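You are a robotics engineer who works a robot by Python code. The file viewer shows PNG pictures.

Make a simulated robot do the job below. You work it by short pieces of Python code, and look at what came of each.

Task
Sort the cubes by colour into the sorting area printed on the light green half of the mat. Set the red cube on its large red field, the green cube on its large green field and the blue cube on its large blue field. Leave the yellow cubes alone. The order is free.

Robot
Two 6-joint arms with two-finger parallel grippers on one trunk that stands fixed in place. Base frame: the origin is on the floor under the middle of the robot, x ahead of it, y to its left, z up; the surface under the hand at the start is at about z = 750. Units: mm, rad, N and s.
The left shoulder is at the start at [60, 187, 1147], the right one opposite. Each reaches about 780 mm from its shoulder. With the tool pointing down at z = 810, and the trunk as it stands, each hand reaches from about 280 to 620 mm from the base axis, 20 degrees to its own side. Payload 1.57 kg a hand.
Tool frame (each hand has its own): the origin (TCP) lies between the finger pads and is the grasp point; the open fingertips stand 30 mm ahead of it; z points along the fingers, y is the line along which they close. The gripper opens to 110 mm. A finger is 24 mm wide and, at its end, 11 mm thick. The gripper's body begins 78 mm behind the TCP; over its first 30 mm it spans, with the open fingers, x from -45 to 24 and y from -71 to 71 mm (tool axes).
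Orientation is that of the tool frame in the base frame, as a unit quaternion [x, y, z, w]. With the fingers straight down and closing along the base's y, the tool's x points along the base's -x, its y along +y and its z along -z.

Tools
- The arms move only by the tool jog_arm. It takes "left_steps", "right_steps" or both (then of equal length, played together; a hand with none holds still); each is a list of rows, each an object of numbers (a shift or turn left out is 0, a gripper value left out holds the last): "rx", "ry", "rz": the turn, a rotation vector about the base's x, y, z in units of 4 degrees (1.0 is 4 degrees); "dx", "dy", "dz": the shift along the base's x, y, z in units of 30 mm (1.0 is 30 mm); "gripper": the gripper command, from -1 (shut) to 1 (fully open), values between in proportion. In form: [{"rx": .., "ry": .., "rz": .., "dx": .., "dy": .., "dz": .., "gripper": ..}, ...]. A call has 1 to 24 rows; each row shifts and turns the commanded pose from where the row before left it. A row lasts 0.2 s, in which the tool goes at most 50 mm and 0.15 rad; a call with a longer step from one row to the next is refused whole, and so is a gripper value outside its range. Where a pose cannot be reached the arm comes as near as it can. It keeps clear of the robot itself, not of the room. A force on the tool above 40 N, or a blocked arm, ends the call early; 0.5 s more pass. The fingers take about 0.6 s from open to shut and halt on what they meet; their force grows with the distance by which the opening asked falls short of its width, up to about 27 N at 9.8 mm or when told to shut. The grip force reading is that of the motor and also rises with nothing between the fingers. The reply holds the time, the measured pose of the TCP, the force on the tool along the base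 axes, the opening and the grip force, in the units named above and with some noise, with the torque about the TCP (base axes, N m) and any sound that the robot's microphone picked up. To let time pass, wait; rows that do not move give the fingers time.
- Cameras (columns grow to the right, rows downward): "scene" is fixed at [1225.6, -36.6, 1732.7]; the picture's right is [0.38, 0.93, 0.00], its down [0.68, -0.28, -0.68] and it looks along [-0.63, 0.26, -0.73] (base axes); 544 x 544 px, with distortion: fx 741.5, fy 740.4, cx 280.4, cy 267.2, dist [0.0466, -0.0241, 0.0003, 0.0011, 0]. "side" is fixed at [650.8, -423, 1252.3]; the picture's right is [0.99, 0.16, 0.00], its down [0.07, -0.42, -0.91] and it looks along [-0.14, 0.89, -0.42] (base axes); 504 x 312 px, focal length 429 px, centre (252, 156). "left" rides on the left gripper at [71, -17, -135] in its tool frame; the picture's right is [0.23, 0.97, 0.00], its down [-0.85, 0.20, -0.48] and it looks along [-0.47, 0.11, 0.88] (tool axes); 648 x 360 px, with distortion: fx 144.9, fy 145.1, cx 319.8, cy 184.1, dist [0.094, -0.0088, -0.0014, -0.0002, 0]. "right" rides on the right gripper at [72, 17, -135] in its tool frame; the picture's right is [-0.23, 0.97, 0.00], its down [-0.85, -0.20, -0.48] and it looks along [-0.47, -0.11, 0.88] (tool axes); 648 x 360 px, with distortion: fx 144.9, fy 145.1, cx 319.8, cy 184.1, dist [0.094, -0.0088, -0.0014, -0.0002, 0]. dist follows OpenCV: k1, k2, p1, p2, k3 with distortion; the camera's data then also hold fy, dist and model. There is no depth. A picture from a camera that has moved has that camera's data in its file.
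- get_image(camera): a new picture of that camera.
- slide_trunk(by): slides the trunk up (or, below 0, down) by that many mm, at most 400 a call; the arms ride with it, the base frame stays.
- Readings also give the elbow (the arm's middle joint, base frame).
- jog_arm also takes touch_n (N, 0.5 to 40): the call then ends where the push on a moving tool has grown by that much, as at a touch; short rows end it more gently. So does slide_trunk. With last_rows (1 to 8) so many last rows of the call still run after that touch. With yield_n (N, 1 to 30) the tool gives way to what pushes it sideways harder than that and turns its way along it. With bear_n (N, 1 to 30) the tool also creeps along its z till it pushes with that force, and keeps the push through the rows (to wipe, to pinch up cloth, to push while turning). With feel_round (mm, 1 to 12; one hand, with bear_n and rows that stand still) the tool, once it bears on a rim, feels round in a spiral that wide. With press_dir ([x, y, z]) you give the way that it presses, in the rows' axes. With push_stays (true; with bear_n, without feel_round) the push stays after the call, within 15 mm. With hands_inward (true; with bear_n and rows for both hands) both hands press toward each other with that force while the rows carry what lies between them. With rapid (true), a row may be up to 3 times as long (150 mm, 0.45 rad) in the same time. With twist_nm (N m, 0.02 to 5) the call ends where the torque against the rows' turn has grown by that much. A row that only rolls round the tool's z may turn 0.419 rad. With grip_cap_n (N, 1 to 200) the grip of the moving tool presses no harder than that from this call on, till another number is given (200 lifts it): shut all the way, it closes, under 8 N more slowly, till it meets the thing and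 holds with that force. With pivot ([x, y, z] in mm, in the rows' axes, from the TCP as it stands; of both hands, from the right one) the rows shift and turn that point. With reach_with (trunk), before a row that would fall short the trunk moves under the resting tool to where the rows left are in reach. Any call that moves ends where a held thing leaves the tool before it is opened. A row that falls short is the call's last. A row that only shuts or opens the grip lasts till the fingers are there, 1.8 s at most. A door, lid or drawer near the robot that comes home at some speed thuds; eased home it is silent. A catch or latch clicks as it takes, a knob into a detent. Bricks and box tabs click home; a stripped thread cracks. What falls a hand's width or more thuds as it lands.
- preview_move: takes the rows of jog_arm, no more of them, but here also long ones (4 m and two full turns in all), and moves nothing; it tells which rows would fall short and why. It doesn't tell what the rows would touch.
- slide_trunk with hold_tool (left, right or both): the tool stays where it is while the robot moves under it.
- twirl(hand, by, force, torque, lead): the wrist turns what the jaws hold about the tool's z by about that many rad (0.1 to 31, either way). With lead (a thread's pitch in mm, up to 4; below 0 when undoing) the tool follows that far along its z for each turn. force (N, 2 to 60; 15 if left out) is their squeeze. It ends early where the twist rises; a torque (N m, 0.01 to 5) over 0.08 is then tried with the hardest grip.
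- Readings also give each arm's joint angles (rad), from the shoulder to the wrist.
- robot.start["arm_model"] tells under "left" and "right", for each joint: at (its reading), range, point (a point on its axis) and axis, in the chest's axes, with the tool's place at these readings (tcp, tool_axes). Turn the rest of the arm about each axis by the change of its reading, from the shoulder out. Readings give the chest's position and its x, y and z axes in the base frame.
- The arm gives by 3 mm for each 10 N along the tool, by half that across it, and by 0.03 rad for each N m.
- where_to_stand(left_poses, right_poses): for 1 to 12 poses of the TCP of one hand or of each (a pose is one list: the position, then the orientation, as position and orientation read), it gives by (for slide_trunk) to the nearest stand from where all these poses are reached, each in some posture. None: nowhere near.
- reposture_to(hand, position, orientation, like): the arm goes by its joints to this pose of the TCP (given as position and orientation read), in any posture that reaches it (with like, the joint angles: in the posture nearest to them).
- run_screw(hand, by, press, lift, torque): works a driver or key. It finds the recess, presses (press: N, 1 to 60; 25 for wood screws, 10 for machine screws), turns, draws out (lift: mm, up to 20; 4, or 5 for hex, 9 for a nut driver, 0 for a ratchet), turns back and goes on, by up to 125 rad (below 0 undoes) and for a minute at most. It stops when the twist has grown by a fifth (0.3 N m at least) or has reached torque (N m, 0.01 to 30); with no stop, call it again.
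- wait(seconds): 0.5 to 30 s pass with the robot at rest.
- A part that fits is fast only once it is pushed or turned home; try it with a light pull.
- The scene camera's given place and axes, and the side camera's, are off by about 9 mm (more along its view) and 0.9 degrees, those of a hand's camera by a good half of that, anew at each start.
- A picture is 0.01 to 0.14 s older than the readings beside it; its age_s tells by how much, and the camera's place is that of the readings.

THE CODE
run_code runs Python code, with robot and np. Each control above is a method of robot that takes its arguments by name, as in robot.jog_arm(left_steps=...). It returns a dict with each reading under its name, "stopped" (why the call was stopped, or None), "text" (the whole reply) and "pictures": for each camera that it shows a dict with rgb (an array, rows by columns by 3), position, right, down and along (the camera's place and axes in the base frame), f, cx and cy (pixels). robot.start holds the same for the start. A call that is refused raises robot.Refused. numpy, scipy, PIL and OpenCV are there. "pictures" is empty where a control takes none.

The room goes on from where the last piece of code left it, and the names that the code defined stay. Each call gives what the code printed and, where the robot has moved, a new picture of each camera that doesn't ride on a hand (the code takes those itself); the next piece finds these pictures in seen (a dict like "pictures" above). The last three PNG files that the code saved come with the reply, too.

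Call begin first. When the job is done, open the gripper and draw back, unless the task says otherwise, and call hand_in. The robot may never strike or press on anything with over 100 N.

Request:
begin()

```text
The code runs in /workdir/runs/start0.
clock: 0.0
left_position: [336.9, 477.8, 990.8]
left_orientation: [0.0, 1.0, -0.001, -0.001]
left_wrist_force: [0.8, -0.2, -0.4]
left_ft_torque: [0.0, 0.0, 0.01]
left_grip_width: 110.1
left_finger_force: 0.1
left_joint angles: [0.81, 0.572, 0.0, 1.679, 0.0, 0.89, -0.808]
left_elbow: [183.0, 319.1, 1365.7]
right_position: [406.3, 35.2, 1055.1]
right_orientation: [0.0, 1.0, -0.001, -0.002]
right_wrist_force: [0.6, 0.3, -0.2]
right_ft_torque: [0.01, 0.03, -0.05]
right_grip_width: 109.9
right_finger_force: 0.0
right_joint angles: [-0.571, 0.513, 0.0, 1.515, 0.0, 1.114, 0.571]
right_elbow: [204.3, -97.0, 1379.8]
trunk travel left (down, up): [-675.0, 315.0]
chest position: [0.8, 2.1, 1147.4]
chest axes: [[1.0, 0.0, -0.001], [0.0, 1.0, -0.0015], [0.001, 0.0015, 1.0]]
at 0 s; pictures: scene, side
```

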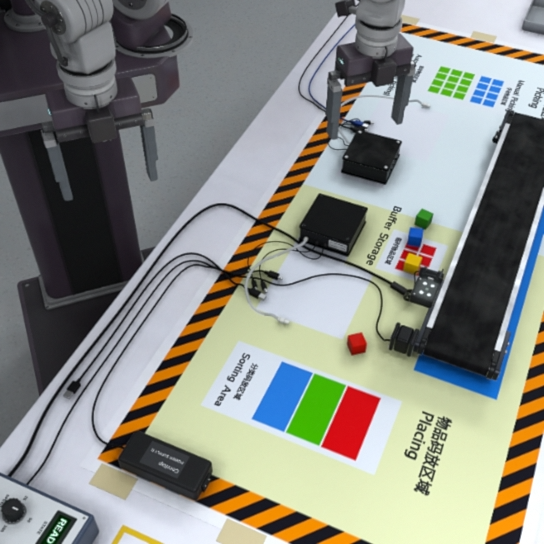

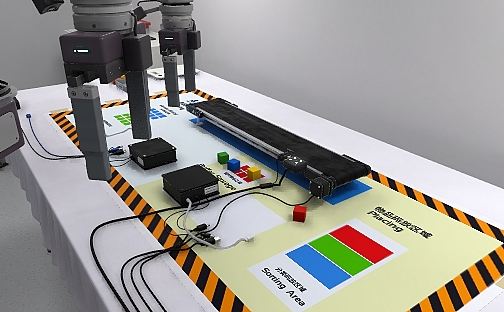

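```python
import numpy as np, cv2
from PIL import Image
print(robot.start.keys())
P=robot.start['pictures']
for k,v in P.items():
    print(k,{a:b for a,b in v.items() if a!='rgb'})
def save(rgb,name,s=2,box=None):
    im=Image.fromarray(rgb)
    if box: im=im.crop(box)
    im=im.resize((int(im.width*s),int(im.height*s)),Image.LANCZOS); im.save(name)
save(P['scene']['rgb'],'scene.png',3,(180,150,544,544))
r=robot.get_image(camera='right'); l=robot.get_image(camera='left')
print(r['text'])
save(r['pictures']['right']['rgb'],'r.png',2)
save(l['pictures']['left']['rgb'],'l.png',2)
print({a:b for a,b in r['pictures']['right'].items() if a!='rgb'})
print(robot.start['arm_model'])
```

```text
dict_keys(['stopped', 'text', 'clock', 'left_position', 'left_orientation', 'left_wrist_force', 'left_ft_torque', 'left_grip_width', 'left_finger_force', 'left_joint angles', 'left_elbow', 'right_position', 'right_orientation', 'right_wrist_force', 'right_ft_torque', 'right_grip_width', 'right_finger_force', 'right_joint angles', 'right_elbow', 'trunk travel left (down, up)', 'chest position', 'chest axes', 'pictures', 'arm_model'])
scene {'position': array([1225.6,  -36.6, 1732.7]), 'right': array([0.3761, 0.9266, 0.    ]), 'down': array([ 0.679 , -0.2756, -0.6805]), 'along': array([-0.6305,  0.2559, -0.7328]), 'f': 741.5, 'cx': 280.4, 'cy': 267.2, 'fy': 740.4, 'dist': array([ 0.0466, -0.0241,  0.0003,  0.0011,  0.    ]), 'model': 'radial', 'age_s': 0.081}
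right {'position': array([ 334.4,   53.9, 1188.8]), 'right': array([ 0.2275,  0.9738, -0.0018]), 'down': array([ 0.8557, -0.1989,  0.4778]), 'along': array([ 0.4649, -0.1101, -0.8784]), 'f': 144.9, 'cx': 319.8, 'cy': 184.1, 'fy': 145.1, 'dist': array([ 0.094 , -0.0088, -0.0014, -0.0002,  0.    ]), 'model': 'radial', 'age_s': 0.023}
left {'position': array([ 265.8,  461.8, 1128.5]), 'right': array([-0.2264,  0.974 , -0.0018]), 'down': array([0.8556, 0.1997, 0.4775]), 'along': array([ 0.4654,  0.1066, -0.8787]), 'f': 144.9, 'cx': 319.8, 'cy': 184.1, 'fy': 145.1, 'dist': array([ 0.094 , -0.0088, -0.0014, -0.0002,  0.    ]), 'model': 'radial', 'age_s': 0.032}
side {'position': array([ 650.8, -423. , 1252.3]), 'right': array([0.9872, 0.1595, 0.    ]), 'down': array([ 0.0676, -0.4184, -0.9057]), 'along': array([-0.1445,  0.8941, -0.4239]), 'f': 428.6, 'cx': 252.0, 'cy': 156.0, 'age_s': 0.098}
taken
{'position': array([ 334.4,   53.9, 1188.8]), 'right': array([ 0.2275,  0.9738, -0.0018]), 'down': array([ 0.8557, -0.1989,  0.4778]), 'along': array([ 0.4649, -0.1101, -0.8784]), 'f': 144.9, 'cx': 319.8, 'cy': 184.1, 'fy': 145.1, 'dist': array([ 0.094 , -0.0088, -0.0014, -0.0002,  0.    ]), 'model': 'radial', 'age_s': 0.023}
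{'left': {'at': [0.80896, 0.57299, 0.0, 1.67813, -0.00052, 0.89012, -0.80861], 'range': [[-2.25147, 2.25147], [-0.31416, 2.70526], [0.0, 0.0], [0.03491, 2.56563], [-2.86234, 2.86234], [-0.95993, 2.00713], [-3.00197, 3.00197]], 'point': [[58.9, 185.8, -99.3], [58.8, 185.7, 0.7], [90.8, 219.2, 72.8], [184.8, 317.7, 223.0], [242.5, 378.2, 198.5], [334.3, 474.5, 91.2], [334.4, 474.6, 21.2]], 'axis': [[-0.001, -0.0015, 1.0], [-0.7236, 0.6902, 0.0003], [0.0, 0.0, 0.0], [-0.7236, 0.6902, 0.0003], [-0.5372, -0.5635, 0.6276], [-0.7234, 0.6904, 0.0007], [-0.001, -0.002, 1.0]], 'slides': [False, False, False, False, False, False, False], 'tcp': [334.5, 475.0, -151.8], 'tool_axes': [[-1.0, -0.0001, -0.001], [-0.0001, 1.0, 0.002], [0.001, 0.002, -1.0]]}, 'right': {'at': [-0.57072, 0.5126, 0.0, 1.51547, 0.00035, 1.11317, 0.57072], 'range': [[-2.25147, 2.25147], [-0.31416, 2.70526], [0.0, 0.0], [0.03491, 2.56563], [-2.86234, 2.86234], [-0.95993, 2.00713], [-3.00197, 3.00197]], 'point': [[58.9, -188.9, -99.9], [58.8, -189.1, 0.1], [94.1, -166.5, 74.9], [201.0, -98.0, 233.0], [274.1, -51.0, 227.6], [403.2, 31.9, 152.4], [403.3, 32.0, 82.4]], 'axis': [[0.001, 0.0015, -1.0], [-0.5403, 0.8415, 0.0007], [0.0, 0.0, 0.0], [-0.5403, 0.8415, 0.0007], [0.7555, 0.4854, -0.44], [-0.5402, 0.8416, 0.0009], [0.0011, 0.0018, -1.0]], 'slides': [False, False, False, False, False, False, False], 'tcp': [403.5, 32.4, -90.6], 'tool_axes': [[-1.0, 0.0001, -0.0011], [0.0001, 1.0, 0.0018], [0.0011, 0.0018, -1.0]]}}
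at 0 s; pictures: scene.png, r.png, l.png
```

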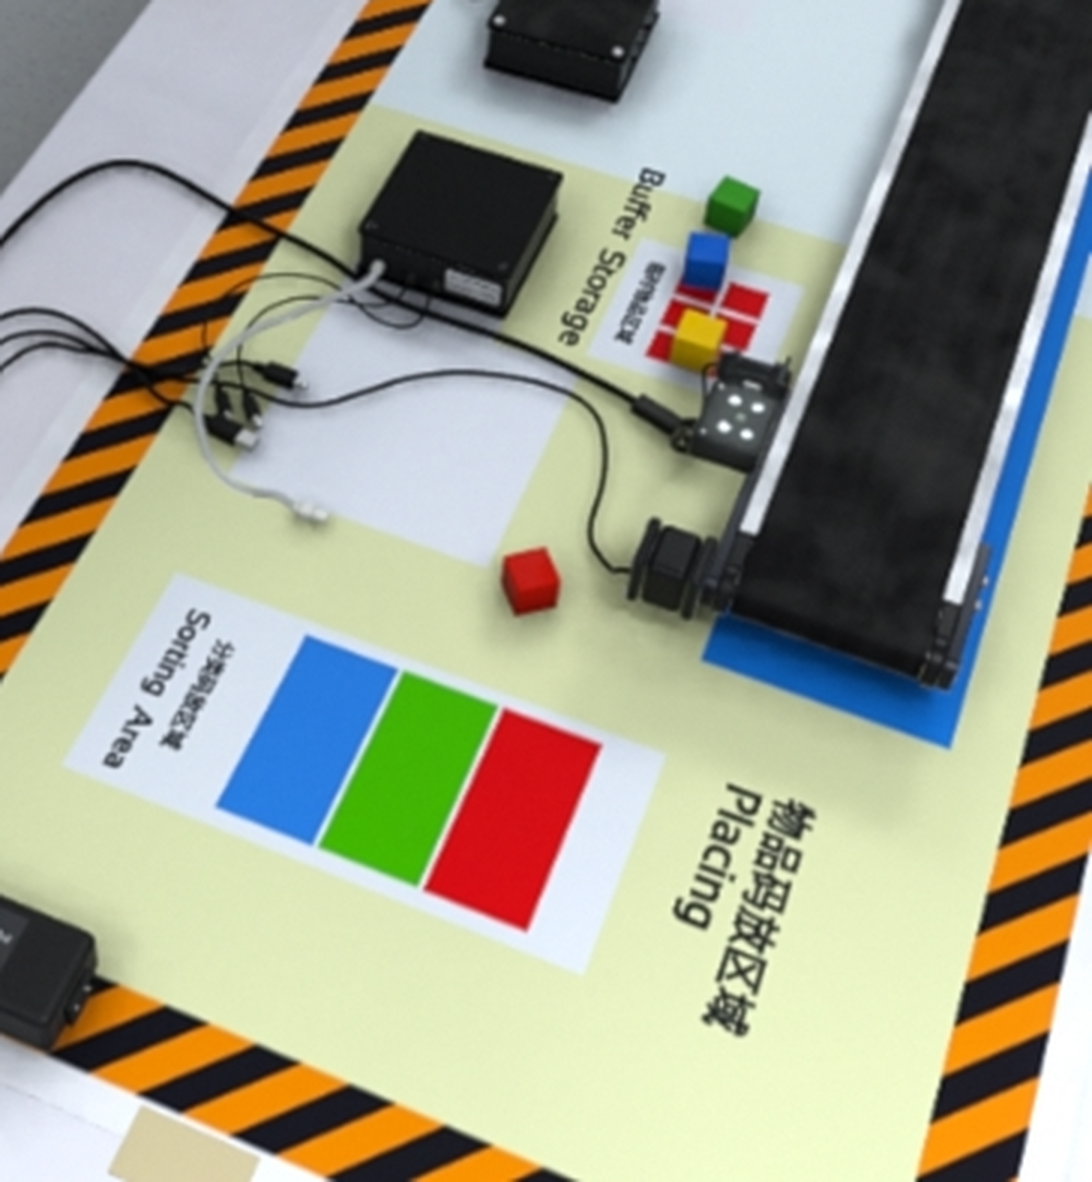

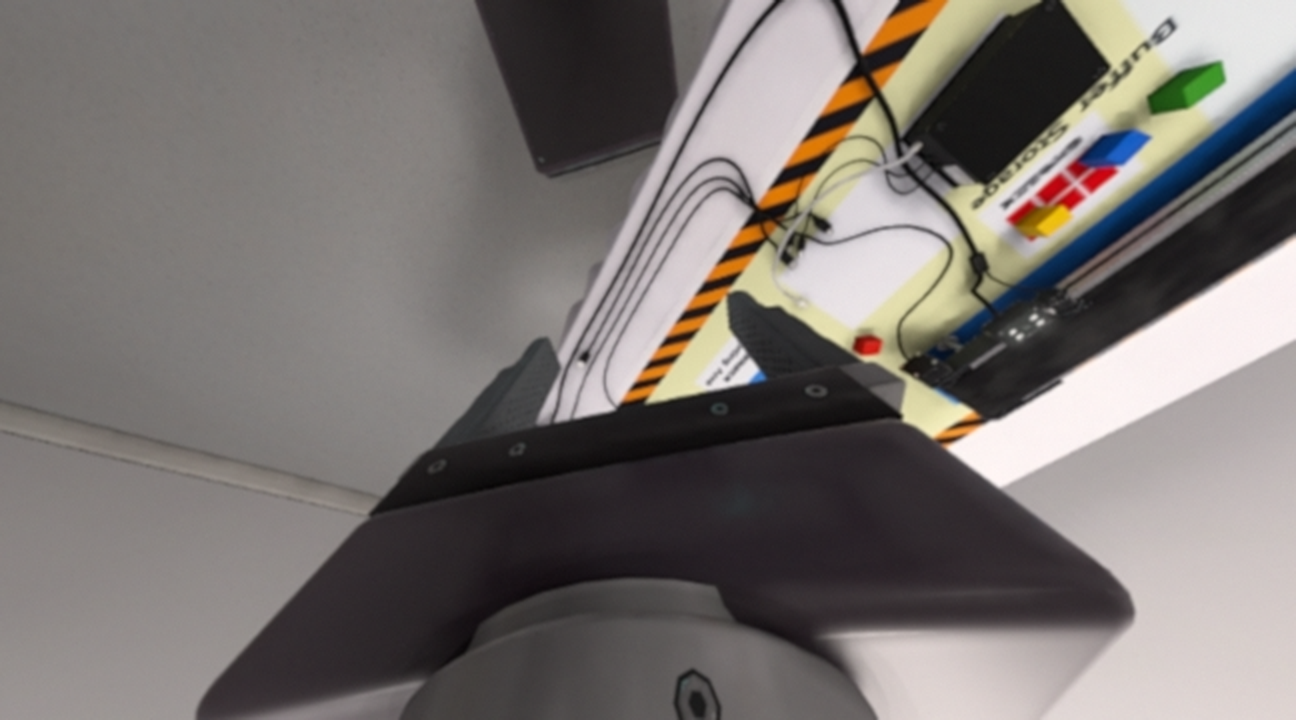

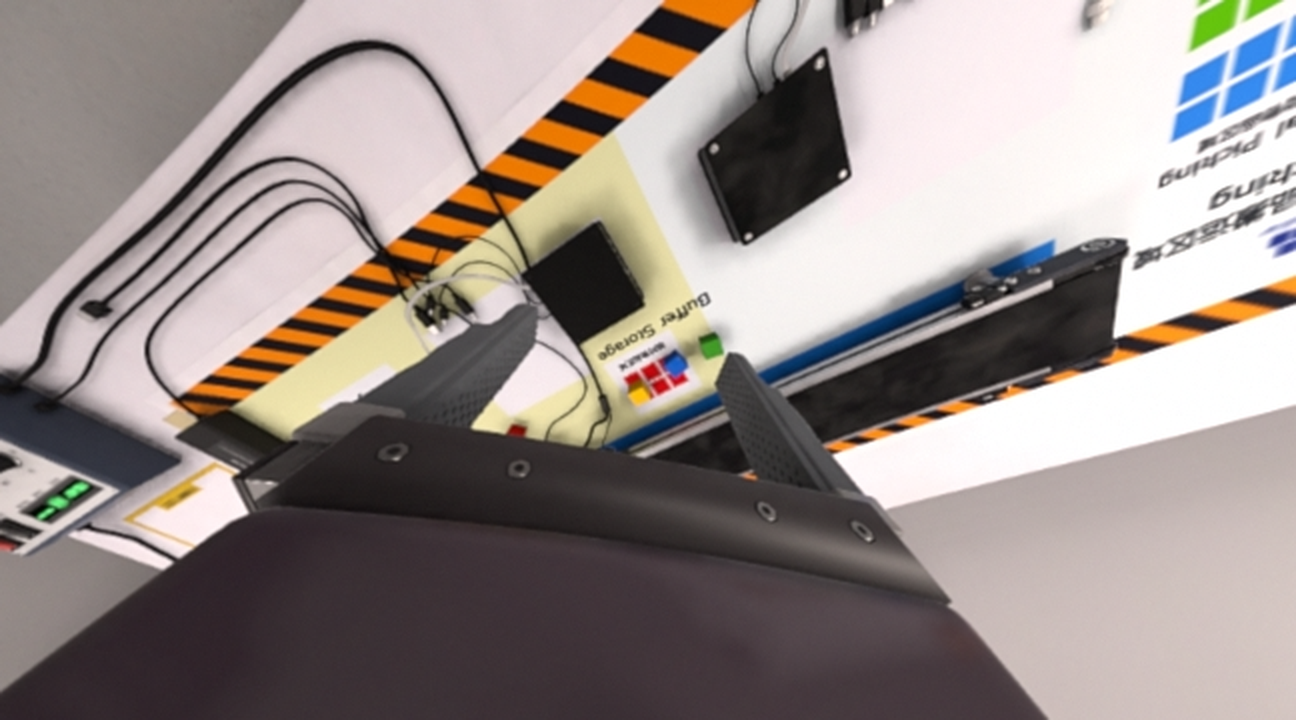

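```python
def K(c): return np.array([[c['f'],0,c['cx']],[0,c.get('fy',c['f']),c['cy']],[0,0,1.]])
def D(c): return np.array(c.get('dist',np.zeros(5)),float)
def Rm(c): return np.array([c['right'],c['down'],c['along']],float)
def ray(c,u,v):
    p=cv2.undistortPointsIter(np.array([[[u,v]]],float),K(c),D(c),None,None,(3,100,1e-9))[0,0]
    d=Rm(c).T@np.array([p[0],p[1],1]); return np.array(c['position'],float),d/np.linalg.norm(d)
def onz(c,u,v,z):
    o,d=ray(c,u,v); return o+d*(z-o[2])/d[2]
def proj(c,X):
    X=np.atleast_2d(np.array(X,float)); Xc=(X-c['position'])@Rm(c).T
    p,_=cv2.projectPoints(Xc,np.zeros(3),np.zeros(3),K(c),D(c)); return p[:,0]
def tri(rs):
    A=np.zeros((3,3));b=np.zeros(3)
    for o,d in rs:
        M=np.eye(3)-np.outer(d,d);A+=M;b+=M@o
    X=np.linalg.solve(A,b)
    return X,[round(float(np.linalg.norm(np.cross(X-o,d))),1) for o,d in rs]
np.set_printoptions(precision=1,suppress=True)
S=P['scene'];Sd=P['side'];R0=r['pictures']['right'];L0=l['pictures']['left']
obs={'red':[(357,343),(299.5,213.5),(434,172.5),(258.5,215.5)],
'green':[(424,218),(223,157.5),(593,44),(355.5,173)],
'blue':[(415.5,236.5),(234,164.5),(558,75),(337.5,181.5)],
'yellow':[(412.5,263),(254.5,173),(522,110),(319,196.5)]}
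for k,o in obs.items():
    cs=[S,Sd,R0,L0]
    print(k,tri([ray(c,*p) for c,p in zip(cs,o)]),[onz(c,*p,762) for c,p in zip(cs,o)])
def sc(x,y): return (180+x/3,150+y/3)
for n,pts in {'blue':[(306,635),(397,668),(311,845),(216,806)],'green':[(403,671),(497,706),(419,886),(319,847)],'red':[(504,708),(602,744),(527,931),(424,889)]}.items():
    q=np.array([onz(S,*sc(*p),750) for p in pts]); print(n,q,q.mean(0))
save(Sd['rgb'],'side.png',4,(150,110,420,312))
```

```text
red (array([609.7, 347. , 766.7]), [11.2, 18.3, 10.7, 3.8]) [array([593.8, 354.5, 762. ]), array([627.4, 346.2, 762. ]), array([600.6, 350.1, 762. ]), array([615.6, 341.4, 762. ])]
green (array([394.3, 591.2, 766.3]), [12.4, 14.7, 14.6, 7.5]) [array([374.6, 603.1, 762. ]), array([408.5, 589.4, 762. ]), array([381.4, 584.8, 762. ]), array([403.9, 593.9, 762. ])]
blue (array([431.6, 552.4, 767.4]), [11.6, 15.3, 12.8, 5.6]) [array([412.5, 563.7, 762. ]), array([445.9, 552.5, 762. ]), array([420.1, 550.8, 762. ]), array([440.3, 553.4, 762. ])]
yellow (array([489.5, 513.7, 768.2]), [12.3, 17.4, 15.5, 7.2]) [array([469.9, 525.6, 762. ]), array([505.7, 513.7, 762. ]), array([475.4, 512.4, 762. ]), array([501.9, 513.5, 762. ])]
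blue [[574.3 230.5 750. ]
 [612.3 267.3 750. ]
 [693.5 184.6 750. ]
 [654.9 148.5 750. ]] [633.8 207.7 750. ]
green [[615.3 269.4 750. ]
 [653.9 306.1 750. ]
 [734.5 225.1 750. ]
 [696.1 187.8 750. ]] [674.9 247.1 750. ]
red [[656.4 309.  750. ]
 [695.3 346.3 750. ]
 [776.1 263.6 750. ]
 [736.9 226.7 750. ]] [716.2 286.4 750. ]
at 0 s; pictures: side.png
```

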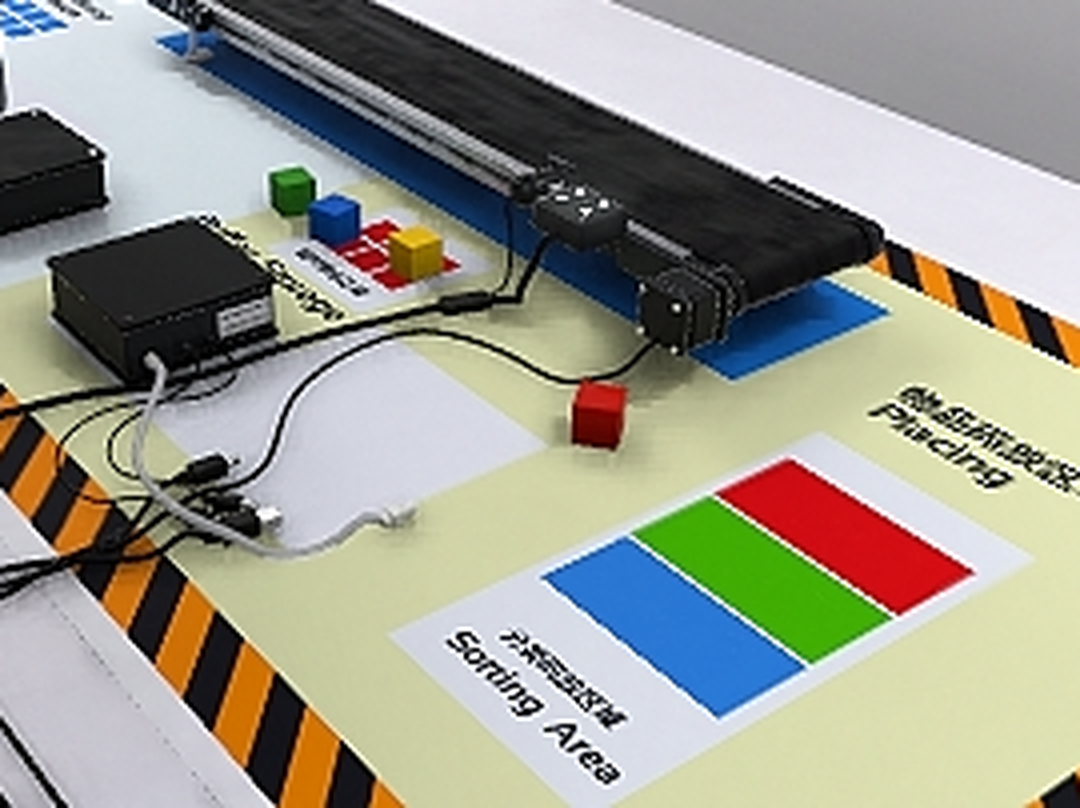

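```python
from scipy.spatial.transform import Rotation as Rot
def quat(yaw,tilt=0,tdir=0):
    # yaw deg about base z from default; tilt: fingers lean toward direction tdir
    R=Rot.from_euler('z',yaw,degrees=True)*Rot.from_quat([0,1,0,0])
    a=np.radians(tdir); ax=np.array([np.sin(a),-np.cos(a),0])
    return (Rot.from_rotvec(ax*np.radians(tilt))*R).as_quat()
for name,p in {'red':[610,347,783],'green':[394,591,783],'blue':[432,552,783],'fr':[728,282,783],'fg':[688,243,783],'fb':[646,203,783]}.items():
    for h in ['left','right']:
        try:
            o=robot.where_to_stand(**{h+'_poses':[p+list(quat(0)),[p[0],p[1],880]+list(quat(0))]})
            print(name,h,o['text'])
        except Exception as e: print(name,h,e)
```

```text
red left by: None
red right by: None
green left by: None
green right by: None
blue left by: None
blue right by: None
fr left by: None
fr right by: None
fg left by: None
fg right by: None
fb left by: None
fb right by: None
at 0 s; pictures: scene, side
```

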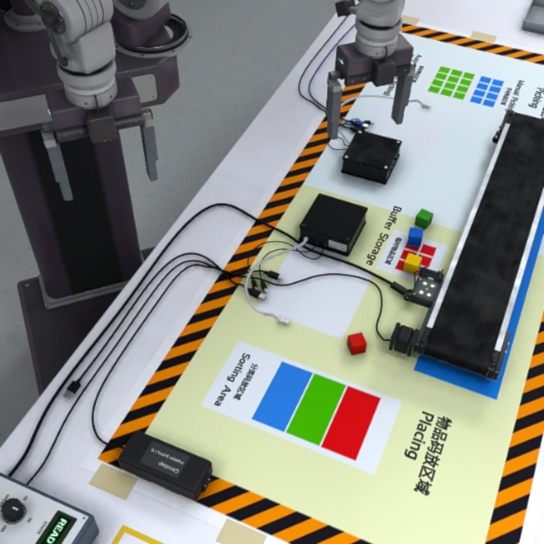

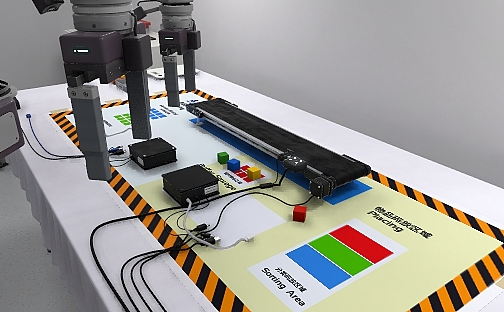

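```python
AM=robot.start['arm_model']
def fk(h,q,chest=None,full=False):
    m=AM[h]; R=np.eye(3); t=np.zeros(3); pts=[]
    for i in range(7):
        a=np.array(m['axis'][i],float); p=np.array(m['point'][i],float)
        pts.append(R@p+t)
        if np.linalg.norm(a)<.5: continue
        Ri=Rot.from_rotvec(a/np.linalg.norm(a)*(q[i]-m['at'][i])).as_matrix()
        t=t+R@(p-Ri@p); R=R@Ri
    c=np.array(chest if chest is not None else robot.start['chest position'],float)
    A=np.array(robot.start['chest axes']).T
    pos=c+A@(R@np.array(m['tcp'])+t); Rt=A@R@np.array(m['tool_axes']).T
    if full: return pos,Rt,[c+A@p for p in pts]
    return pos,Rt
print(fk('left',robot.start['left_joint angles']))
from scipy.optimize import least_squares
def ik(h,p,qt,dz,q0=None):
    m=AM[h]; idx=[0,1,3,4,5,6]; rg=np.array(m['range'])[idx]
    ch=np.array(robot.start['chest position'])+[0,0,dz]
    Rd=Rot.from_quat(qt).as_matrix()
    def f(x):
        q=np.zeros(7);q[idx]=x;pp,Rt=fk(h,q,ch)
        return np.r_[pp-p,200*Rot.from_matrix(Rt@Rd.T).as_rotvec()]
    x0=np.array(q0 if q0 is not None else m['at'])[idx]
    s=least_squares(f,np.clip(x0,rg[:,0]+1e-3,rg[:,1]-1e-3),bounds=(rg[:,0],rg[:,1]))
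    q=np.zeros(7);q[idx]=s.x
    return q,np.linalg.norm(s.fun)
np.set_printoptions(precision=2,suppress=True)
T={'red':[610,347,783],'green':[394,591,783],'blue':[432,552,783],'fr':[728,282,783],'fg':[688,243,783],'fb':[646,203,783]}
for n,p in T.items():
    a=np.degrees(np.arctan2(p[1]-187,p[0]-60))
    for tilt in [10,20,30,35,40,45,50]:
        o=robot.where_to_stand(left_poses=[p+list(quat(a,tilt,a))])
        res=[(dz,)+ik('left',np.array(p),quat(a,tilt,a),dz) for dz in (-50,-100,-150,-200)]
        print(n,round(a),tilt,o['text'],[(d,round(e),round(q[3],2)) for d,q,e in res])
print([onz(S,*p,750) for p in [(0,445),(130,290),(330,20)]])
```

```text
(array([334.8, 477. , 994.8]), array([[-1., -0.,  0.],
       [-0.,  1.,  0.],
       [-0.,  0., -1.]]))
red 16 10 by: None [(-50, 0, np.float64(0.52)), (-100, 0, np.float64(0.63)), (-150, 0, np.float64(0.63)), (-200, 0, np.float64(0.53))]
red 16 20 by: -100.0 [(-50, 0, np.float64(1.06)), (-100, 0, np.float64(1.12)), (-150, 0, np.float64(1.13)), (-200, 0, np.float64(1.09))]
red 16 30 by: -100.0 [(-50, 0, np.float64(1.34)), (-100, 0, np.float64(1.4)), (-150, 0, np.float64(1.42)), (-200, 0, np.float64(1.4))]
red 16 35 by: -100.0 [(-50, 0, np.float64(1.44)), (-100, 0, np.float64(1.5)), (-150, 0, np.float64(1.53)), (-200, 0, np.float64(1.53))]
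red 16 40 by: -100.0 [(-50, 0, np.float64(1.52)), (-100, 0, np.float64(1.59)), (-150, 0, np.float64(1.63)), (-200, 0, np.float64(1.63))]
red 16 45 by: -100.0 [(-50, 0, np.float64(1.58)), (-100, 0, np.float64(1.66)), (-150, 0, np.float64(1.71)), (-200, 0, np.float64(1.72))]
red 16 50 by: -100.0 [(-50, 0, np.float64(1.63)), (-100, 0, np.float64(1.72)), (-150, 0, np.float64(1.78)), (-200, 0, np.float64(1.8))]
green 50 10 by: -100.0 [(-50, 0, np.float64(1.15)), (-100, 0, np.float64(1.19)), (-150, 0, np.float64(1.19)), (-200, 0, np.float64(1.15))]
green 50 20 by: -100.0 [(-50, 0, np.float64(1.43)), (-100, 0, np.float64(1.48)), (-150, 0, np.float64(1.49)), (-200, 0, np.float64(1.46))]
green 50 30 by: 0.0 [(-50, 0, np.float64(1.64)), (-100, 0, np.float64(1.7)), (-150, 0, np.float64(1.72)), (-200, 0, np.float64(1.7))]
green 50 35 by: 0.0 [(-50, 0, np.float64(1.72)), (-100, 0, np.float64(1.78)), (-150, 0, np.float64(1.81)), (-200, 0, np.float64(1.81))]
green 50 40 by: 0.0 [(-50, 0, np.float64(1.79)), (-100, 0, np.float64(1.86)), (-150, 0, np.float64(1.89)), (-200, 0, np.float64(1.9))]
green 50 45 by: 0.0 [(-50, 0, np.float64(1.84)), (-100, 0, np.float64(1.92)), (-150, 0, np.float64(1.97)), (-200, 0, np.float64(1.98))]
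green 50 50 by: 0.0 [(-50, 0, np.float64(1.87)), (-100, 0, np.float64(1.96)), (-150, 0, np.float64(2.02)), (-200, 0, np.float64(2.05))]
blue 44 10 by: -100.0 [(-50, 0, np.float64(1.17)), (-100, 0, np.float64(1.21)), (-150, 0, np.float64(1.22)), (-200, 0, np.float64(1.17))]
blue 44 20 by: -100.0 [(-50, 0, np.float64(1.45)), (-100, 0, np.float64(1.5)), (-150, 0, np.float64(1.51)), (-200, 0, np.float64(1.48))]
blue 44 30 by: 0.0 [(-50, 0, np.float64(1.66)), (-100, 0, np.float64(1.71)), (-150, 0, np.float64(1.73)), (-200, 0, np.float64(1.72))]
blue 44 35 by: 0.0 [(-50, 0, np.float64(1.74)), (-100, 0, np.float64(1.8)), (-150, 0, np.float64(1.83)), (-200, 0, np.float64(1.82))]
blue 44 40 by: 0.0 [(-50, 0, np.float64(1.8)), (-100, 0, np.float64(1.87)), (-150, 0, np.float64(1.91)), (-200, 0, np.float64(1.91))]
blue 44 45 by: 0.0 [(-50, 0, np.float64(1.85)), (-100, 0, np.float64(1.93)), (-150, 0, np.float64(1.98)), (-200, 0, np.float64(1.99))]
blue 44 50 by: 0.0 [(-50, 0, np.float64(1.89)), (-100, 0, np.float64(1.98)), (-150, 0, np.float64(2.04)), (-200, 0, np.float64(2.06))]
fr 8 10 by: None [(-50, 65, np.float64(0.25)), (-100, 61, np.float64(0.25)), (-150, 60, np.float64(0.25)), (-200, 62, np.float64(0.25))]
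fr 8 20 by: None [(-50, 40, np.float64(0.25)), (-100, 35, np.float64(0.25)), (-150, 34, np.float64(0.25)), (-200, 35, np.float64(0.25))]
fr 8 30 by: None [(-50, 16, np.float64(0.25)), (-100, 11, np.float64(0.25)), (-150, 9, np.float64(0.25)), (-200, 10, np.float64(0.25))]
fr 8 35 by: None [(-50, 5, np.float64(0.25)), (-100, 0, np.float64(0.4)), (-150, 0, np.float64(0.53)), (-200, 0, np.float64(0.5))]
fr 8 40 by: None [(-50, 0, np.float64(0.56)), (-100, 0, np.float64(0.74)), (-150, 0, np.float64(0.82)), (-200, 0, np.float64(0.82))]
fr 8 45 by: -200.0 [(-50, 0, np.float64(0.77)), (-100, 0, np.float64(0.91)), (-150, 0, np.float64(0.98)), (-200, 0, np.float64(1.0))]
fr 8 50 by: -200.0 [(-50, 0, np.float64(0.89)), (-100, 0, np.float64(1.03)), (-150, 0, np.float64(1.11)), (-200, 0, np.float64(1.14))]
fg 5 10 by: None [(-50, 35, np.float64(0.25)), (-100, 31, np.float64(0.25)), (-150, 31, np.float64(0.25)), (-200, 33, np.float64(0.25))]
fg 5 20 by: None [(-50, 9, np.float64(0.25)), (-100, 5, np.float64(0.25)), (-150, 4, np.float64(0.25)), (-200, 7, np.float64(0.25))]
fg 5 30 by: -100.0 [(-50, 0, np.float64(0.81)), (-100, 0, np.float64(0.91)), (-150, 0, np.float64(0.94)), (-200, 0, np.float64(0.92))]
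fg 5 35 by: -100.0 [(-50, 0, np.float64(0.99)), (-100, 0, np.float64(1.07)), (-150, 0, np.float64(1.11)), (-200, 0, np.float64(1.1))]
fg 5 40 by: -200.0 [(-50, 0, np.float64(1.11)), (-100, 0, np.float64(1.2)), (-150, 0, np.float64(1.25)), (-200, 0, np.float64(1.25))]
fg 5 45 by: -200.0 [(-50, 0, np.float64(1.2)), (-100, 0, np.float64(1.3)), (-150, 0, np.float64(1.35)), (-200, 0, np.float64(1.37))]
fg 5 50 by: -200.0 [(-50, 0, np.float64(1.27)), (-100, 0, np.float64(1.38)), (-150, 0, np.float64(1.44)), (-200, 0, np.float64(1.46))]
fb 2 10 by: None [(-50, 6, np.float64(0.25)), (-100, 2, np.float64(0.25)), (-150, 2, np.float64(0.25)), (-200, 5, np.float64(0.25))]
fb 2 20 by: -100.0 [(-50, 0, np.float64(0.92)), (-100, 0, np.float64(0.99)), (-150, 0, np.float64(1.0)), (-200, 0, np.float64(0.96))]
fb 2 30 by: -100.0 [(-50, 0, np.float64(1.24)), (-100, 0, np.float64(1.3)), (-150, 0, np.float64(1.32)), (-200, 0, np.float64(1.31))]
fb 2 35 by: -100.0 [(-50, 0, np.float64(1.35)), (-100, 0, np.float64(1.42)), (-150, 0, np.float64(1.45)), (-200, 0, np.float64(1.44))]
fb 2 40 by: -100.0 [(-50, 0, np.float64(1.43)), (-100, 0, np.float64(1.51)), (-150, 0, np.float64(1.55)), (-200, 0, np.float64(1.55))]
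fb 2 45 by: -100.0 [(-50, 0, np.float64(1.5)), (-100, 0, np.float64(1.59)), (-150, 0, np.float64(1.63)), (-200, 0, np.float64(1.65))]
fb 2 50 by: -100.0 [(-50, 0, np.float64(1.55)), (-100, 0, np.float64(1.65)), (-150, 0, np.float64(1.7)), (-200, 0, np.float64(1.73))]
[array([ 555.84, -209.79,  750.  ]), array([331.42,  41.26, 750.  ]), array([-386.27,  756.67,  750.  ])]
at 0 s; pictures: scene, side
```

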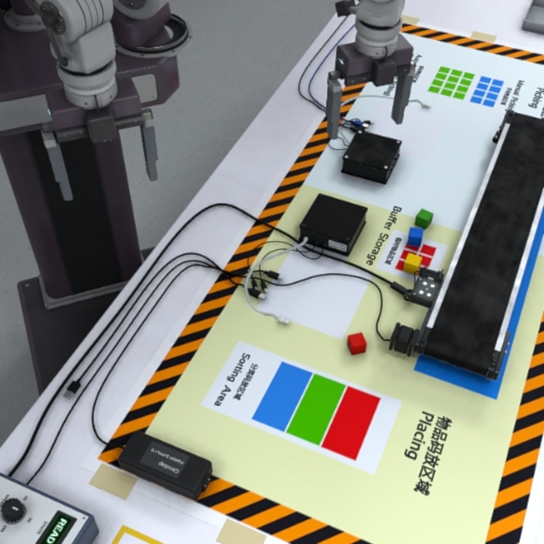

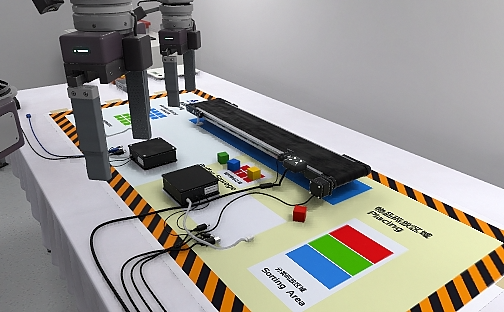

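```python
st=dict(robot.start)
def upd(o):
    global st
    for k,v in o.items():
        if k not in('pictures',): st[k]=v
    return o
def pose(h='left'): return np.array(st[h+'_position'],float),np.array(st[h+'_orientation'],float)
def rows_to(p,q=None,h='left',step=30,astep=0.1,grip=None,frm=None):
    p0,q0=frm if frm is not None else pose(h)
    dp=np.array(p,float)-p0
    rv=np.zeros(3) if q is None else (Rot.from_quat(q)*Rot.from_quat(q0).inv()).as_rotvec()
    n=int(max(1,np.ceil(np.linalg.norm(dp)/step),np.ceil(np.linalg.norm(rv)/astep)))
    d=dp/n/30; a=np.degrees(rv)/n/4
    row=dict(dx=float(d[0]),dy=float(d[1]),dz=float(d[2]),rx=float(a[0]),ry=float(a[1]),rz=float(a[2]))
    if grip is not None: row['gripper']=grip
    return [dict(row) for _ in range(n)]
def rep(o,h='left'):
    print('stop:',o['stopped'],'| p',np.array(o[h+'_position']),'q',o[h+'_orientation'],'F',o[h+'_wrist_force'],'w',o[h+'_grip_width'],'gf',o[h+'_finger_force'],'chest',o.get('chest position'))
def move(p,q=None,h='left',step=30,astep=0.1,grip=None,**kw):
    rows=rows_to(p,q,h,step,astep,grip)
    while rows:
        o=upd(robot.jog_arm(**{h+'_steps':rows[:24]},**kw)); rows=rows[24:]
        if o['stopped']: print(o['text']);break
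    rep(o,h); return o
print(robot.preview_move(right_steps=rows_to([370,-190,1090],h='right'))['text'])
o=move([370,-190,1090],h='right')
o=move([337,478,1060]); print(o['text'])
o=upd(robot.slide_trunk(by=-120)); print(o['text'])
```

```text
every row is in reach
stop: None | p [ 369.4 -191.2 1089.7] q [0.0, 1.0, -0.001, -0.002] F [0.5, 0.0, 0.7] w 109.9 gf 0.2 chest [2.4, 0.8, 1146.6]
stop: None | p [ 335.   476.5 1063.4] q [0.0, 1.0, -0.001, -0.001] F [-0.1, 0.3, 0.0] w 110.1 gf 0.1 chest [2.2, 0.6, 1146.6]
clock: 4.7
left_position: [335.0, 476.5, 1063.4]
left_orientation: [0.0, 1.0, -0.001, -0.001]
left_wrist_force: [-0.1, 0.3, 0.0]
left_ft_torque: [0.02, 0.02, 0.0]
left_grip_width: 110.1
left_finger_force: 0.1
left_joint angles: [0.812, 0.466, 0.0, 1.559, 0.0, 1.117, -0.812]
left_elbow: [167.5, 301.9, 1386.6]
right_position: [369.2, -191.4, 1089.7]
right_orientation: [0.0, 1.0, -0.001, -0.002]
right_wrist_force: [-1.1, -0.9, 0.0]
right_ft_torque: [-0.02, -0.01, 0.03]
right_grip_width: 109.9
right_finger_force: 0.0
right_joint angles: [0.014, 0.138, 0.0, 1.937, -0.002, 1.068, -0.012]
right_elbow: [133.6, -185.4, 1422.4]
left joints allow a turn about the tool's z of: [2.094, -3.84]
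trunk travel left (down, up): [-675.0, 315.0]
chest position: [2.2, 0.6, 1146.6]
chest axes: [[1.0, 0.0, -0.0007], [0.0, 1.0, -0.0008], [0.0007, 0.0008, 1.0]]
clock: 6.7
left_position: [336.0, 477.4, 943.7]
left_orientation: [0.0, 1.0, -0.001, -0.001]
left_wrist_force: [0.4, -0.5, 0.0]
left_ft_torque: [0.02, 0.01, 0.01]
left_grip_width: 110.1
left_finger_force: 0.0
left_joint angles: [0.812, 0.468, 0.0, 1.56, 0.0, 1.115, -0.812]
left_elbow: [168.7, 302.3, 1269.9]
right_position: [368.5, -189.9, 969.6]
right_orientation: [0.0, 1.0, -0.001, -0.002]
right_wrist_force: [-0.3, -0.3, -0.5]
right_ft_torque: [0.0, 0.01, 0.02]
right_grip_width: 109.9
right_finger_force: 0.1
right_joint angles: [0.012, 0.138, 0.0, 1.941, -0.002, 1.063, -0.01]
right_elbow: [132.1, -186.9, 1308.6]
trunk travel left (down, up): [-555.0, 435.0]
chest position: [1.3, 0.4, 1028.1]
chest axes: [[1.0, 0.0, -0.0007], [0.0, 1.0, -0.0008], [0.0007, 0.0008, 1.0]]
at 7 s; pictures: scene, side
```

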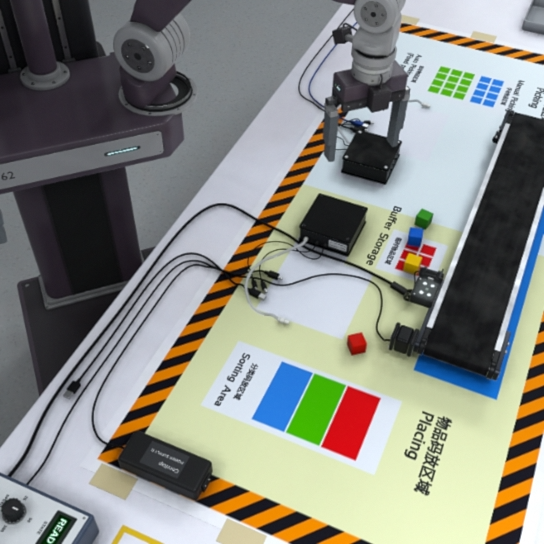

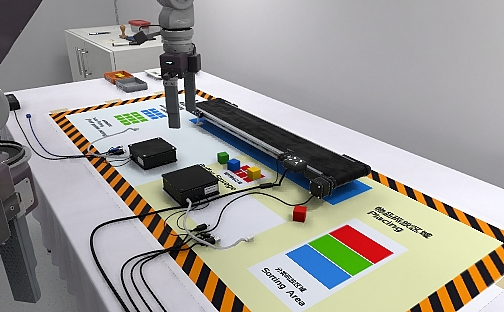

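```python
shots=[]
def look(name='l.png',s=2):
    o=robot.get_image(camera='left'); c=o['pictures']['left']; c=dict(c); c['tcp']=pose()[0]; c['q']=pose()[1]; c['w']=st['left_grip_width']
    shots.append(c); save(c['rgb'],name,s); print('shot',len(shots)-1); return c
print(robot.preview_move(left_steps=rows_to([415,565,890],quat(45,10,45)))['text'])
o=move([415,565,890],quat(45,10,45))
c=look()
```

```text
every row is in reach
stop: None | p [414.2 563.4 890.1] q [-0.382, 0.92, 0.034, 0.079] F [-0.5, -0.9, -0.5] w 110.1 gf 0.1 chest [1.5, 0.4, 1028.0]
shot 0
at 9 s; pictures: scene, side, l.png
```

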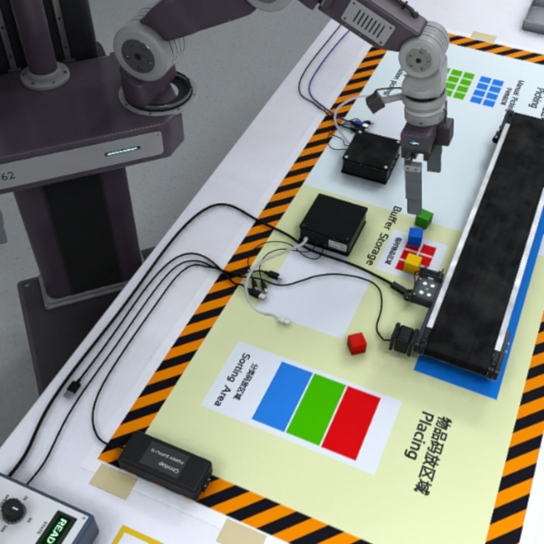

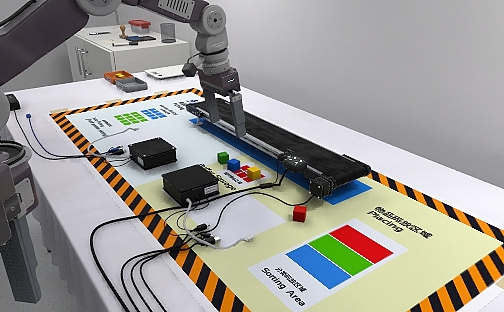

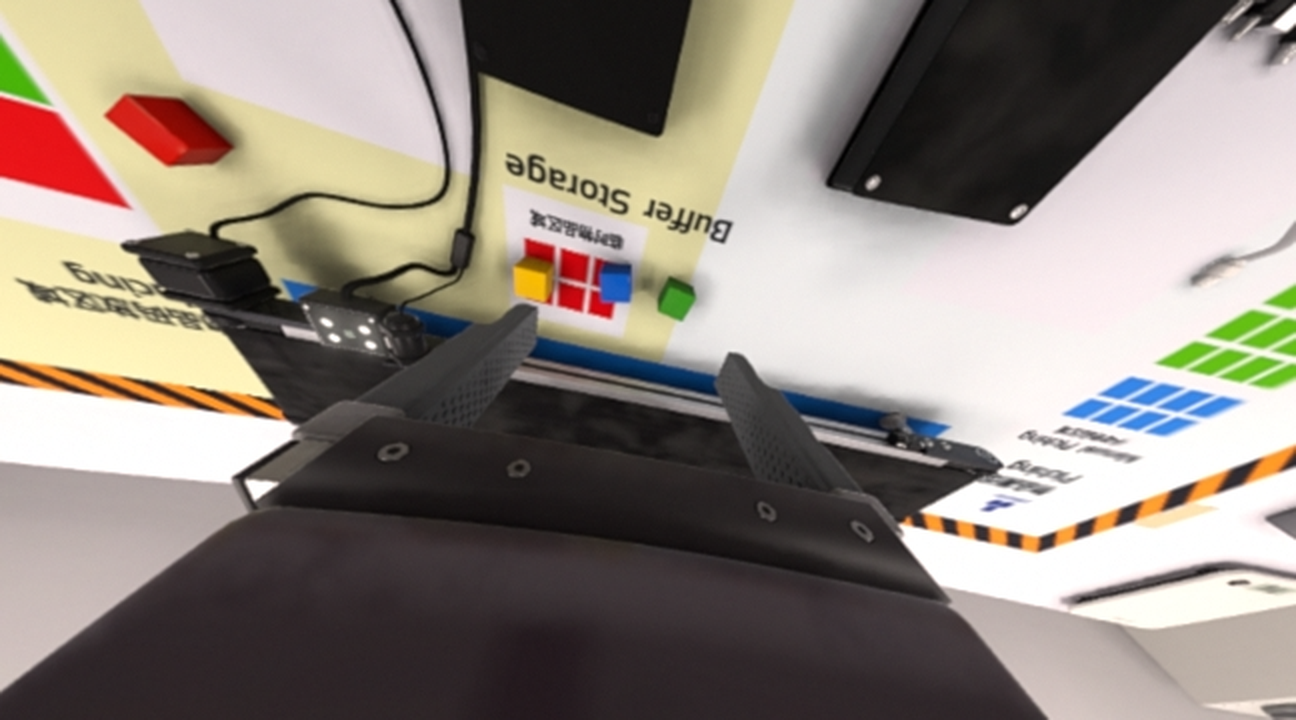

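```python
def ortho(c,x0,x1,y0,y1,z,s=4,name=None):
    # image right = -y, image up = +x
    xs=np.arange(x1,x0,-1/s); ys=np.arange(y1,y0,-1/s)
    X,Y=np.meshgrid(xs,ys,indexing='ij')
    uv=proj(c,np.c_[X.ravel(),Y.ravel(),np.full(X.size,z)]).reshape(*X.shape,2).astype(np.float32)
    im=cv2.remap(c['rgb'],uv[...,0],uv[...,1],cv2.INTER_CUBIC)
    if name: Image.fromarray(im).save(name)
    return im
for p,q in [([415,565,850],quat(45,10,45)),([400,540,860],quat(75,15,45)),([470,500,880],quat(15,15,35)),([590,340,870],quat(16,25,16)),([640,250,860],quat(5,30,5)),([600,300,850],quat(40,25,12))]:
    t=robot.preview_move(left_steps=rows_to(p,q))['text']; print(t)
    if 'every row is in reach' not in t: break
    move(p,q); upd(robot.wait(seconds=0.5)); look()
ims=[np.array(Image.fromarray(c['rgb'])) for c in shots[1:7]]
Image.fromarray(np.vstack([np.hstack(ims[i:i+2]) for i in (0,2,4)])).save('l.png')
```

```text
every row is in reach
stop: None | p [415.  564.8 849.6] q [-0.381, 0.92, 0.033, 0.082] F [-0.4, 0.0, 0.2] w 110.1 gf 0.1 chest [1.5, 0.6, 1028.0]
shot 1
every row is in reach
stop: None | p [400.3 541.3 860.4] q [-0.604, 0.786, 0.018, 0.132] F [0.6, 0.4, 0.2] w 110.1 gf 0.1 chest [1.5, 0.5, 1028.0]
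shot 2
every row is in reach
stop: None | p [470.9 499.  879.7] q [-0.13, 0.983, 0.059, 0.115] F [-0.9, 0.0, -0.2] w 110.1 gf 0.1 chest [0.4, 0.2, 1028.3]
shot 3
every row is in reach
stop: None | p [589.6 339.  869.9] q [-0.132, 0.967, 0.033, 0.214] F [0.7, -0.1, 0.0] w 110.1 gf 0.0 chest [0.4, 0.0, 1028.3]
shot 4
every row is in reach
stop: None | p [639.7 249.5 860.5] q [-0.043, 0.965, 0.013, 0.257] F [-0.1, 0.3, 0.0] w 110.1 gf 0.1 chest [0.9, 0.7, 1027.9]
shot 5
every row is in reach
stop: None | p [601.8 299.9 850.1] q [-0.334, 0.918, -0.029, 0.213] F [0.4, -0.2, 0.5] w 110.1 gf 0.1 chest [0.9, 0.9, 1027.9]
shot 6
at 23 s; pictures: scene, side, l.png
```

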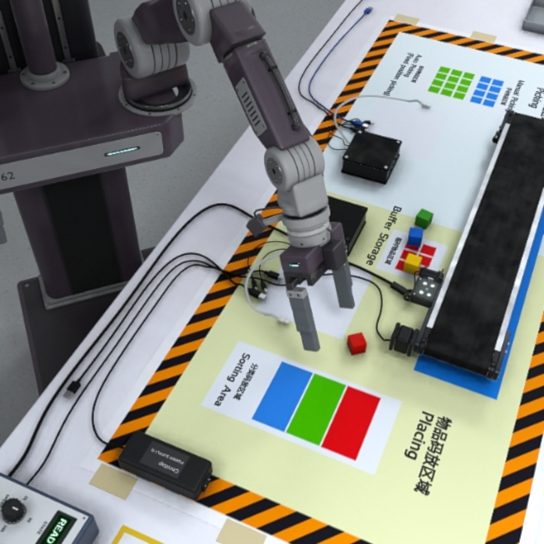

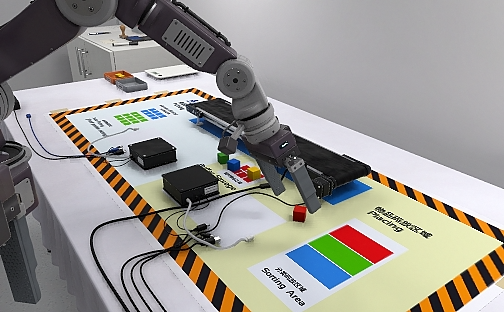

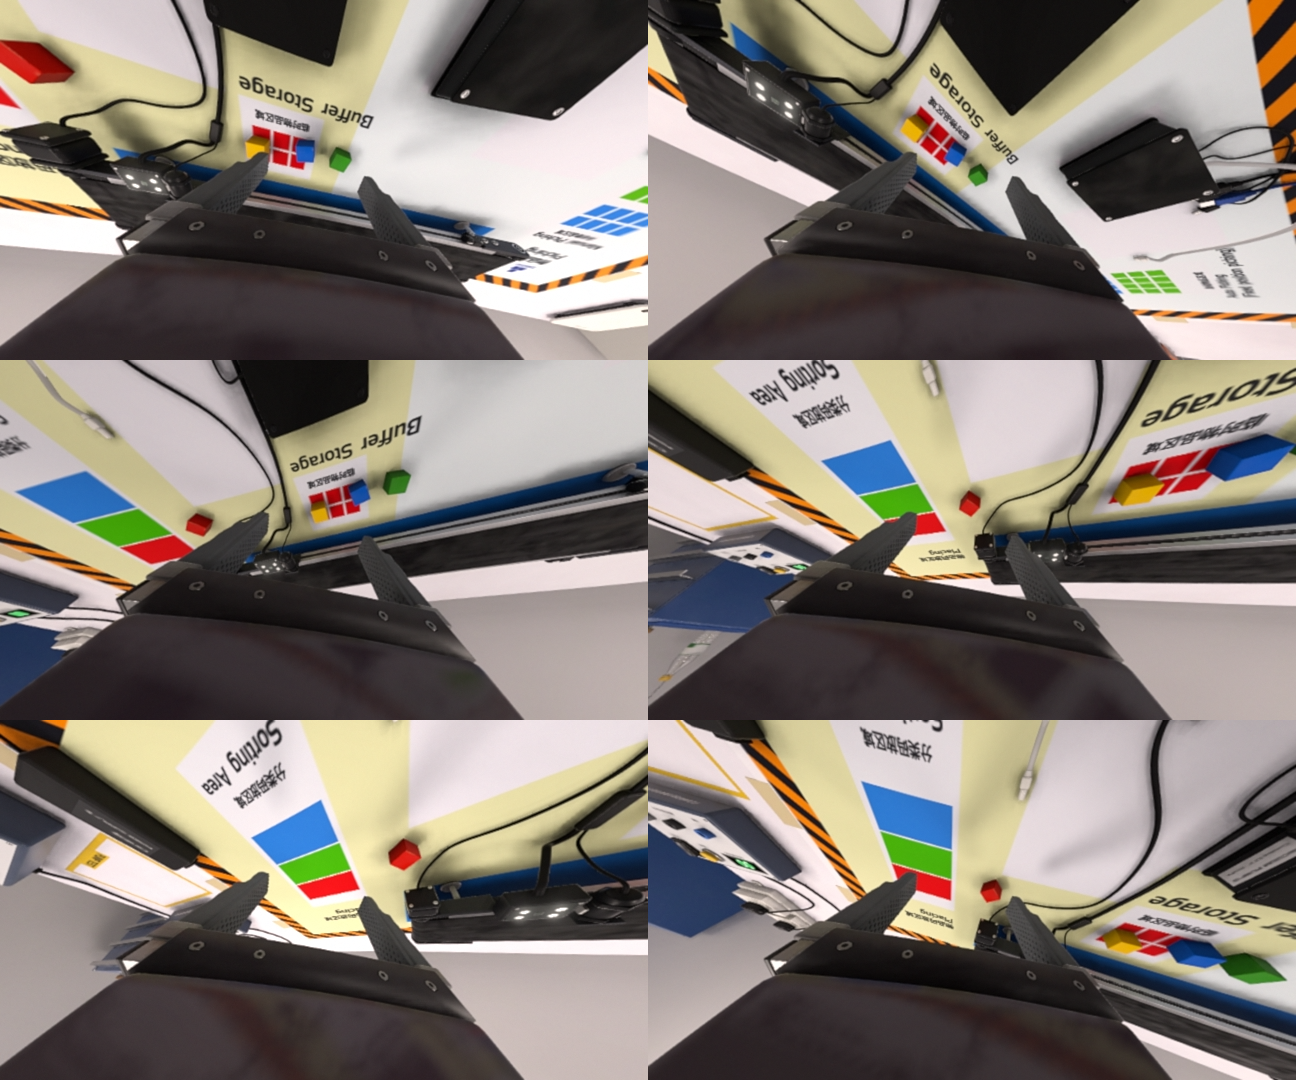

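```python
from scipy.spatial import ConvexHull
def cmask(rgb,col,up=4):
    im=cv2.resize(rgb,None,fx=up,fy=up,interpolation=cv2.INTER_CUBIC)
    hsv=cv2.cvtColor(im,cv2.COLOR_RGB2HSV); H,Sa,V=[hsv[...,i].astype(int) for i in range(3)]
    if col=='red': m=((H<9)|(H>170))&(Sa>140)&(V>45)
    if col=='green': m=(H>42)&(H<80)&(Sa>120)&(V>35)
    if col=='blue': m=(H>98)&(H<122)&(Sa>130)&(V>45)
    if col=='yellow': m=(H>17)&(H<31)&(Sa>170)&(V>70)
    return m.astype(np.uint8)
def contour(c,col,X,up=4,maxd=12):
    m=cmask(c['rgb'],col,up); uv=proj(c,X)[0]
    Xc=Rm(c)@(np.array(X)-c['position'])
    if Xc[2]<10 or np.hypot(*Xc[:2])/Xc[2]>1.6: return None
    cs,_=cv2.findContours(m,cv2.RETR_EXTERNAL,cv2.CHAIN_APPROX_NONE)
    best=None
    for k in cs:
        if cv2.contourArea(k)<30*up*up: continue
        d=cv2.pointPolygonTest(k,(float(uv[0]*up),float(uv[1]*up)),True)/up
        if d>-maxd and (best is None or d>best[0]): best=(d,k)
    if best is None: return None
    k=best[1][:,0].astype(float); k=(k+.5)/up-.5
    return k[np.linspace(0,len(k)-1,48).astype(int)]
def cubeV(x,y,yaw,s,z0):
    a=np.radians(yaw);R=np.array([[np.cos(a),-np.sin(a)],[np.sin(a),np.cos(a)]])
    b=np.array([[-1,-1],[1,-1],[1,1],[-1,1]])*s/2@R.T+[x,y]
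    return np.r_[np.c_[b,np.full(4,z0)],np.c_[b,np.full(4,z0+s)]]
def rectV(x,y,yaw,w,l,z0):
    a=np.radians(yaw);R=np.array([[np.cos(a),-np.sin(a)],[np.sin(a),np.cos(a)]])
    b=np.array([[-w,-l],[w,-l],[w,l],[-w,l]])/2@R.T+[x,y]
    return np.c_[b,np.full(4,z0)]
def und(c,k): return cv2.undistortPointsIter(k[:,None,:].copy(),K(c),D(c),None,None,(3,100,1e-9))[:,0]
def sd(c,V,n):
    Xc=(V-c['position'])@Rm(c).T; p=Xc[:,:2]/Xc[:,2:]
    eq=ConvexHull(p).equations
    return (n@eq[:,:2].T+eq[:,2]).max(1)*c['f']
def adj(c,d):
    c=dict(c); R=Rm(c); c['position']=np.array(c['position'])+R.T@d[:3]
    R2=Rot.from_rotvec(np.radians(d[3:])).as_matrix()@R
    c['right'],c['down'],c['along']=R2; return c
views=[('L',c) for c in shots]+[('L',L0),('S',S),('D',Sd)]
init={'red':[612,345],'green':[400,591],'blue':[437,552],'yellow':[497,513]}
finit={'blue':[646,203],'green':[688,243],'red':[728,282]}
data=[]
for i,(t,c) in enumerate(views):
    im=cv2.resize(c['rgb'],None,fx=2,fy=2,interpolation=cv2.INTER_CUBIC)
    for col,p in init.items():
        k=contour(c,col,p+[762])
        if k is not None: data.append([i,'c',col,k,und(c,k)])
    for col,p in finit.items():
        k=contour(c,col,p+[750],maxd=3)
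        if k is not None: data.append([i,'f',col,k,und(c,k)])
print([(d[0],d[1],d[2],np.round(np.ptp(d[3],axis=0)).tolist()) for d in data])
```

```text
[(0, 'c', 'red', [63.0, 35.0]), (0, 'c', 'green', [18.0, 20.0]), (0, 'c', 'blue', [14.0, 18.0]), (0, 'c', 'yellow', [18.0, 20.0]), (1, 'c', 'green', [21.0, 23.0]), (1, 'c', 'blue', [17.0, 21.0]), (1, 'c', 'yellow', [22.0, 20.0]), (2, 'c', 'green', [18.0, 20.0]), (2, 'c', 'blue', [20.0, 22.0]), (2, 'c', 'yellow', [25.0, 26.0]), (3, 'c', 'red', [26.0, 22.0]), (3, 'c', 'green', [26.0, 24.0]), (3, 'c', 'blue', [20.0, 24.0]), (3, 'c', 'yellow', [16.0, 19.0]), (3, 'f', 'blue', [112.0, 50.0]), (3, 'f', 'green', [90.0, 36.0]), (3, 'f', 'red', [69.0, 28.0]), (4, 'c', 'red', [20.0, 25.0]), (4, 'c', 'yellow', [48.0, 29.0]), (4, 'f', 'blue', [89.0, 52.0]), (4, 'f', 'green', [70.0, 34.0]), (4, 'f', 'red', [30.0, 22.0]), (5, 'c', 'red', [32.0, 30.0]), (5, 'f', 'blue', [82.0, 62.0]), (5, 'f', 'green', [68.0, 39.0]), (5, 'f', 'red', [60.0, 27.0]), (6, 'c', 'red', [21.0, 22.0]), (6, 'c', 'blue', [58.0, 26.0]), (6, 'c', 'yellow', [37.0, 23.0]), (6, 'f', 'blue', [88.0, 65.0]), (6, 'f', 'green', [69.0, 45.0]), (6, 'f', 'red', [57.0, 35.0]), (7, 'c', 'red', [8.0, 6.0]), (7, 'c', 'green', [10.0, 12.0]), (7, 'c', 'blue', [10.0, 11.0]), (7, 'c', 'yellow', [10.0, 10.0]), (8, 'c', 'red', [18.0, 22.0]), (8, 'c', 'green', [16.0, 18.0]), (8, 'c', 'blue', [15.0, 18.0]), (8, 'c', 'yellow', [17.0, 20.0]), (8, 'f', 'blue', [58.0, 68.0]), (8, 'f', 'green', [57.0, 69.0]), (8, 'f', 'red', [58.0, 72.0]), (9, 'c', 'red', [14.0, 17.0]), (9, 'c', 'green', [10.0, 12.0]), (9, 'c', 'blue', [12.0, 12.0]), (9, 'c', 'yellow', [12.0, 12.0]), (9, 'f', 'blue', [64.0, 44.0]), (9, 'f', 'green', [62.0, 41.0]), (9, 'f', 'red', [62.0, 38.0])]
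at 23 s; pictures: none, as the robot has not moved
```

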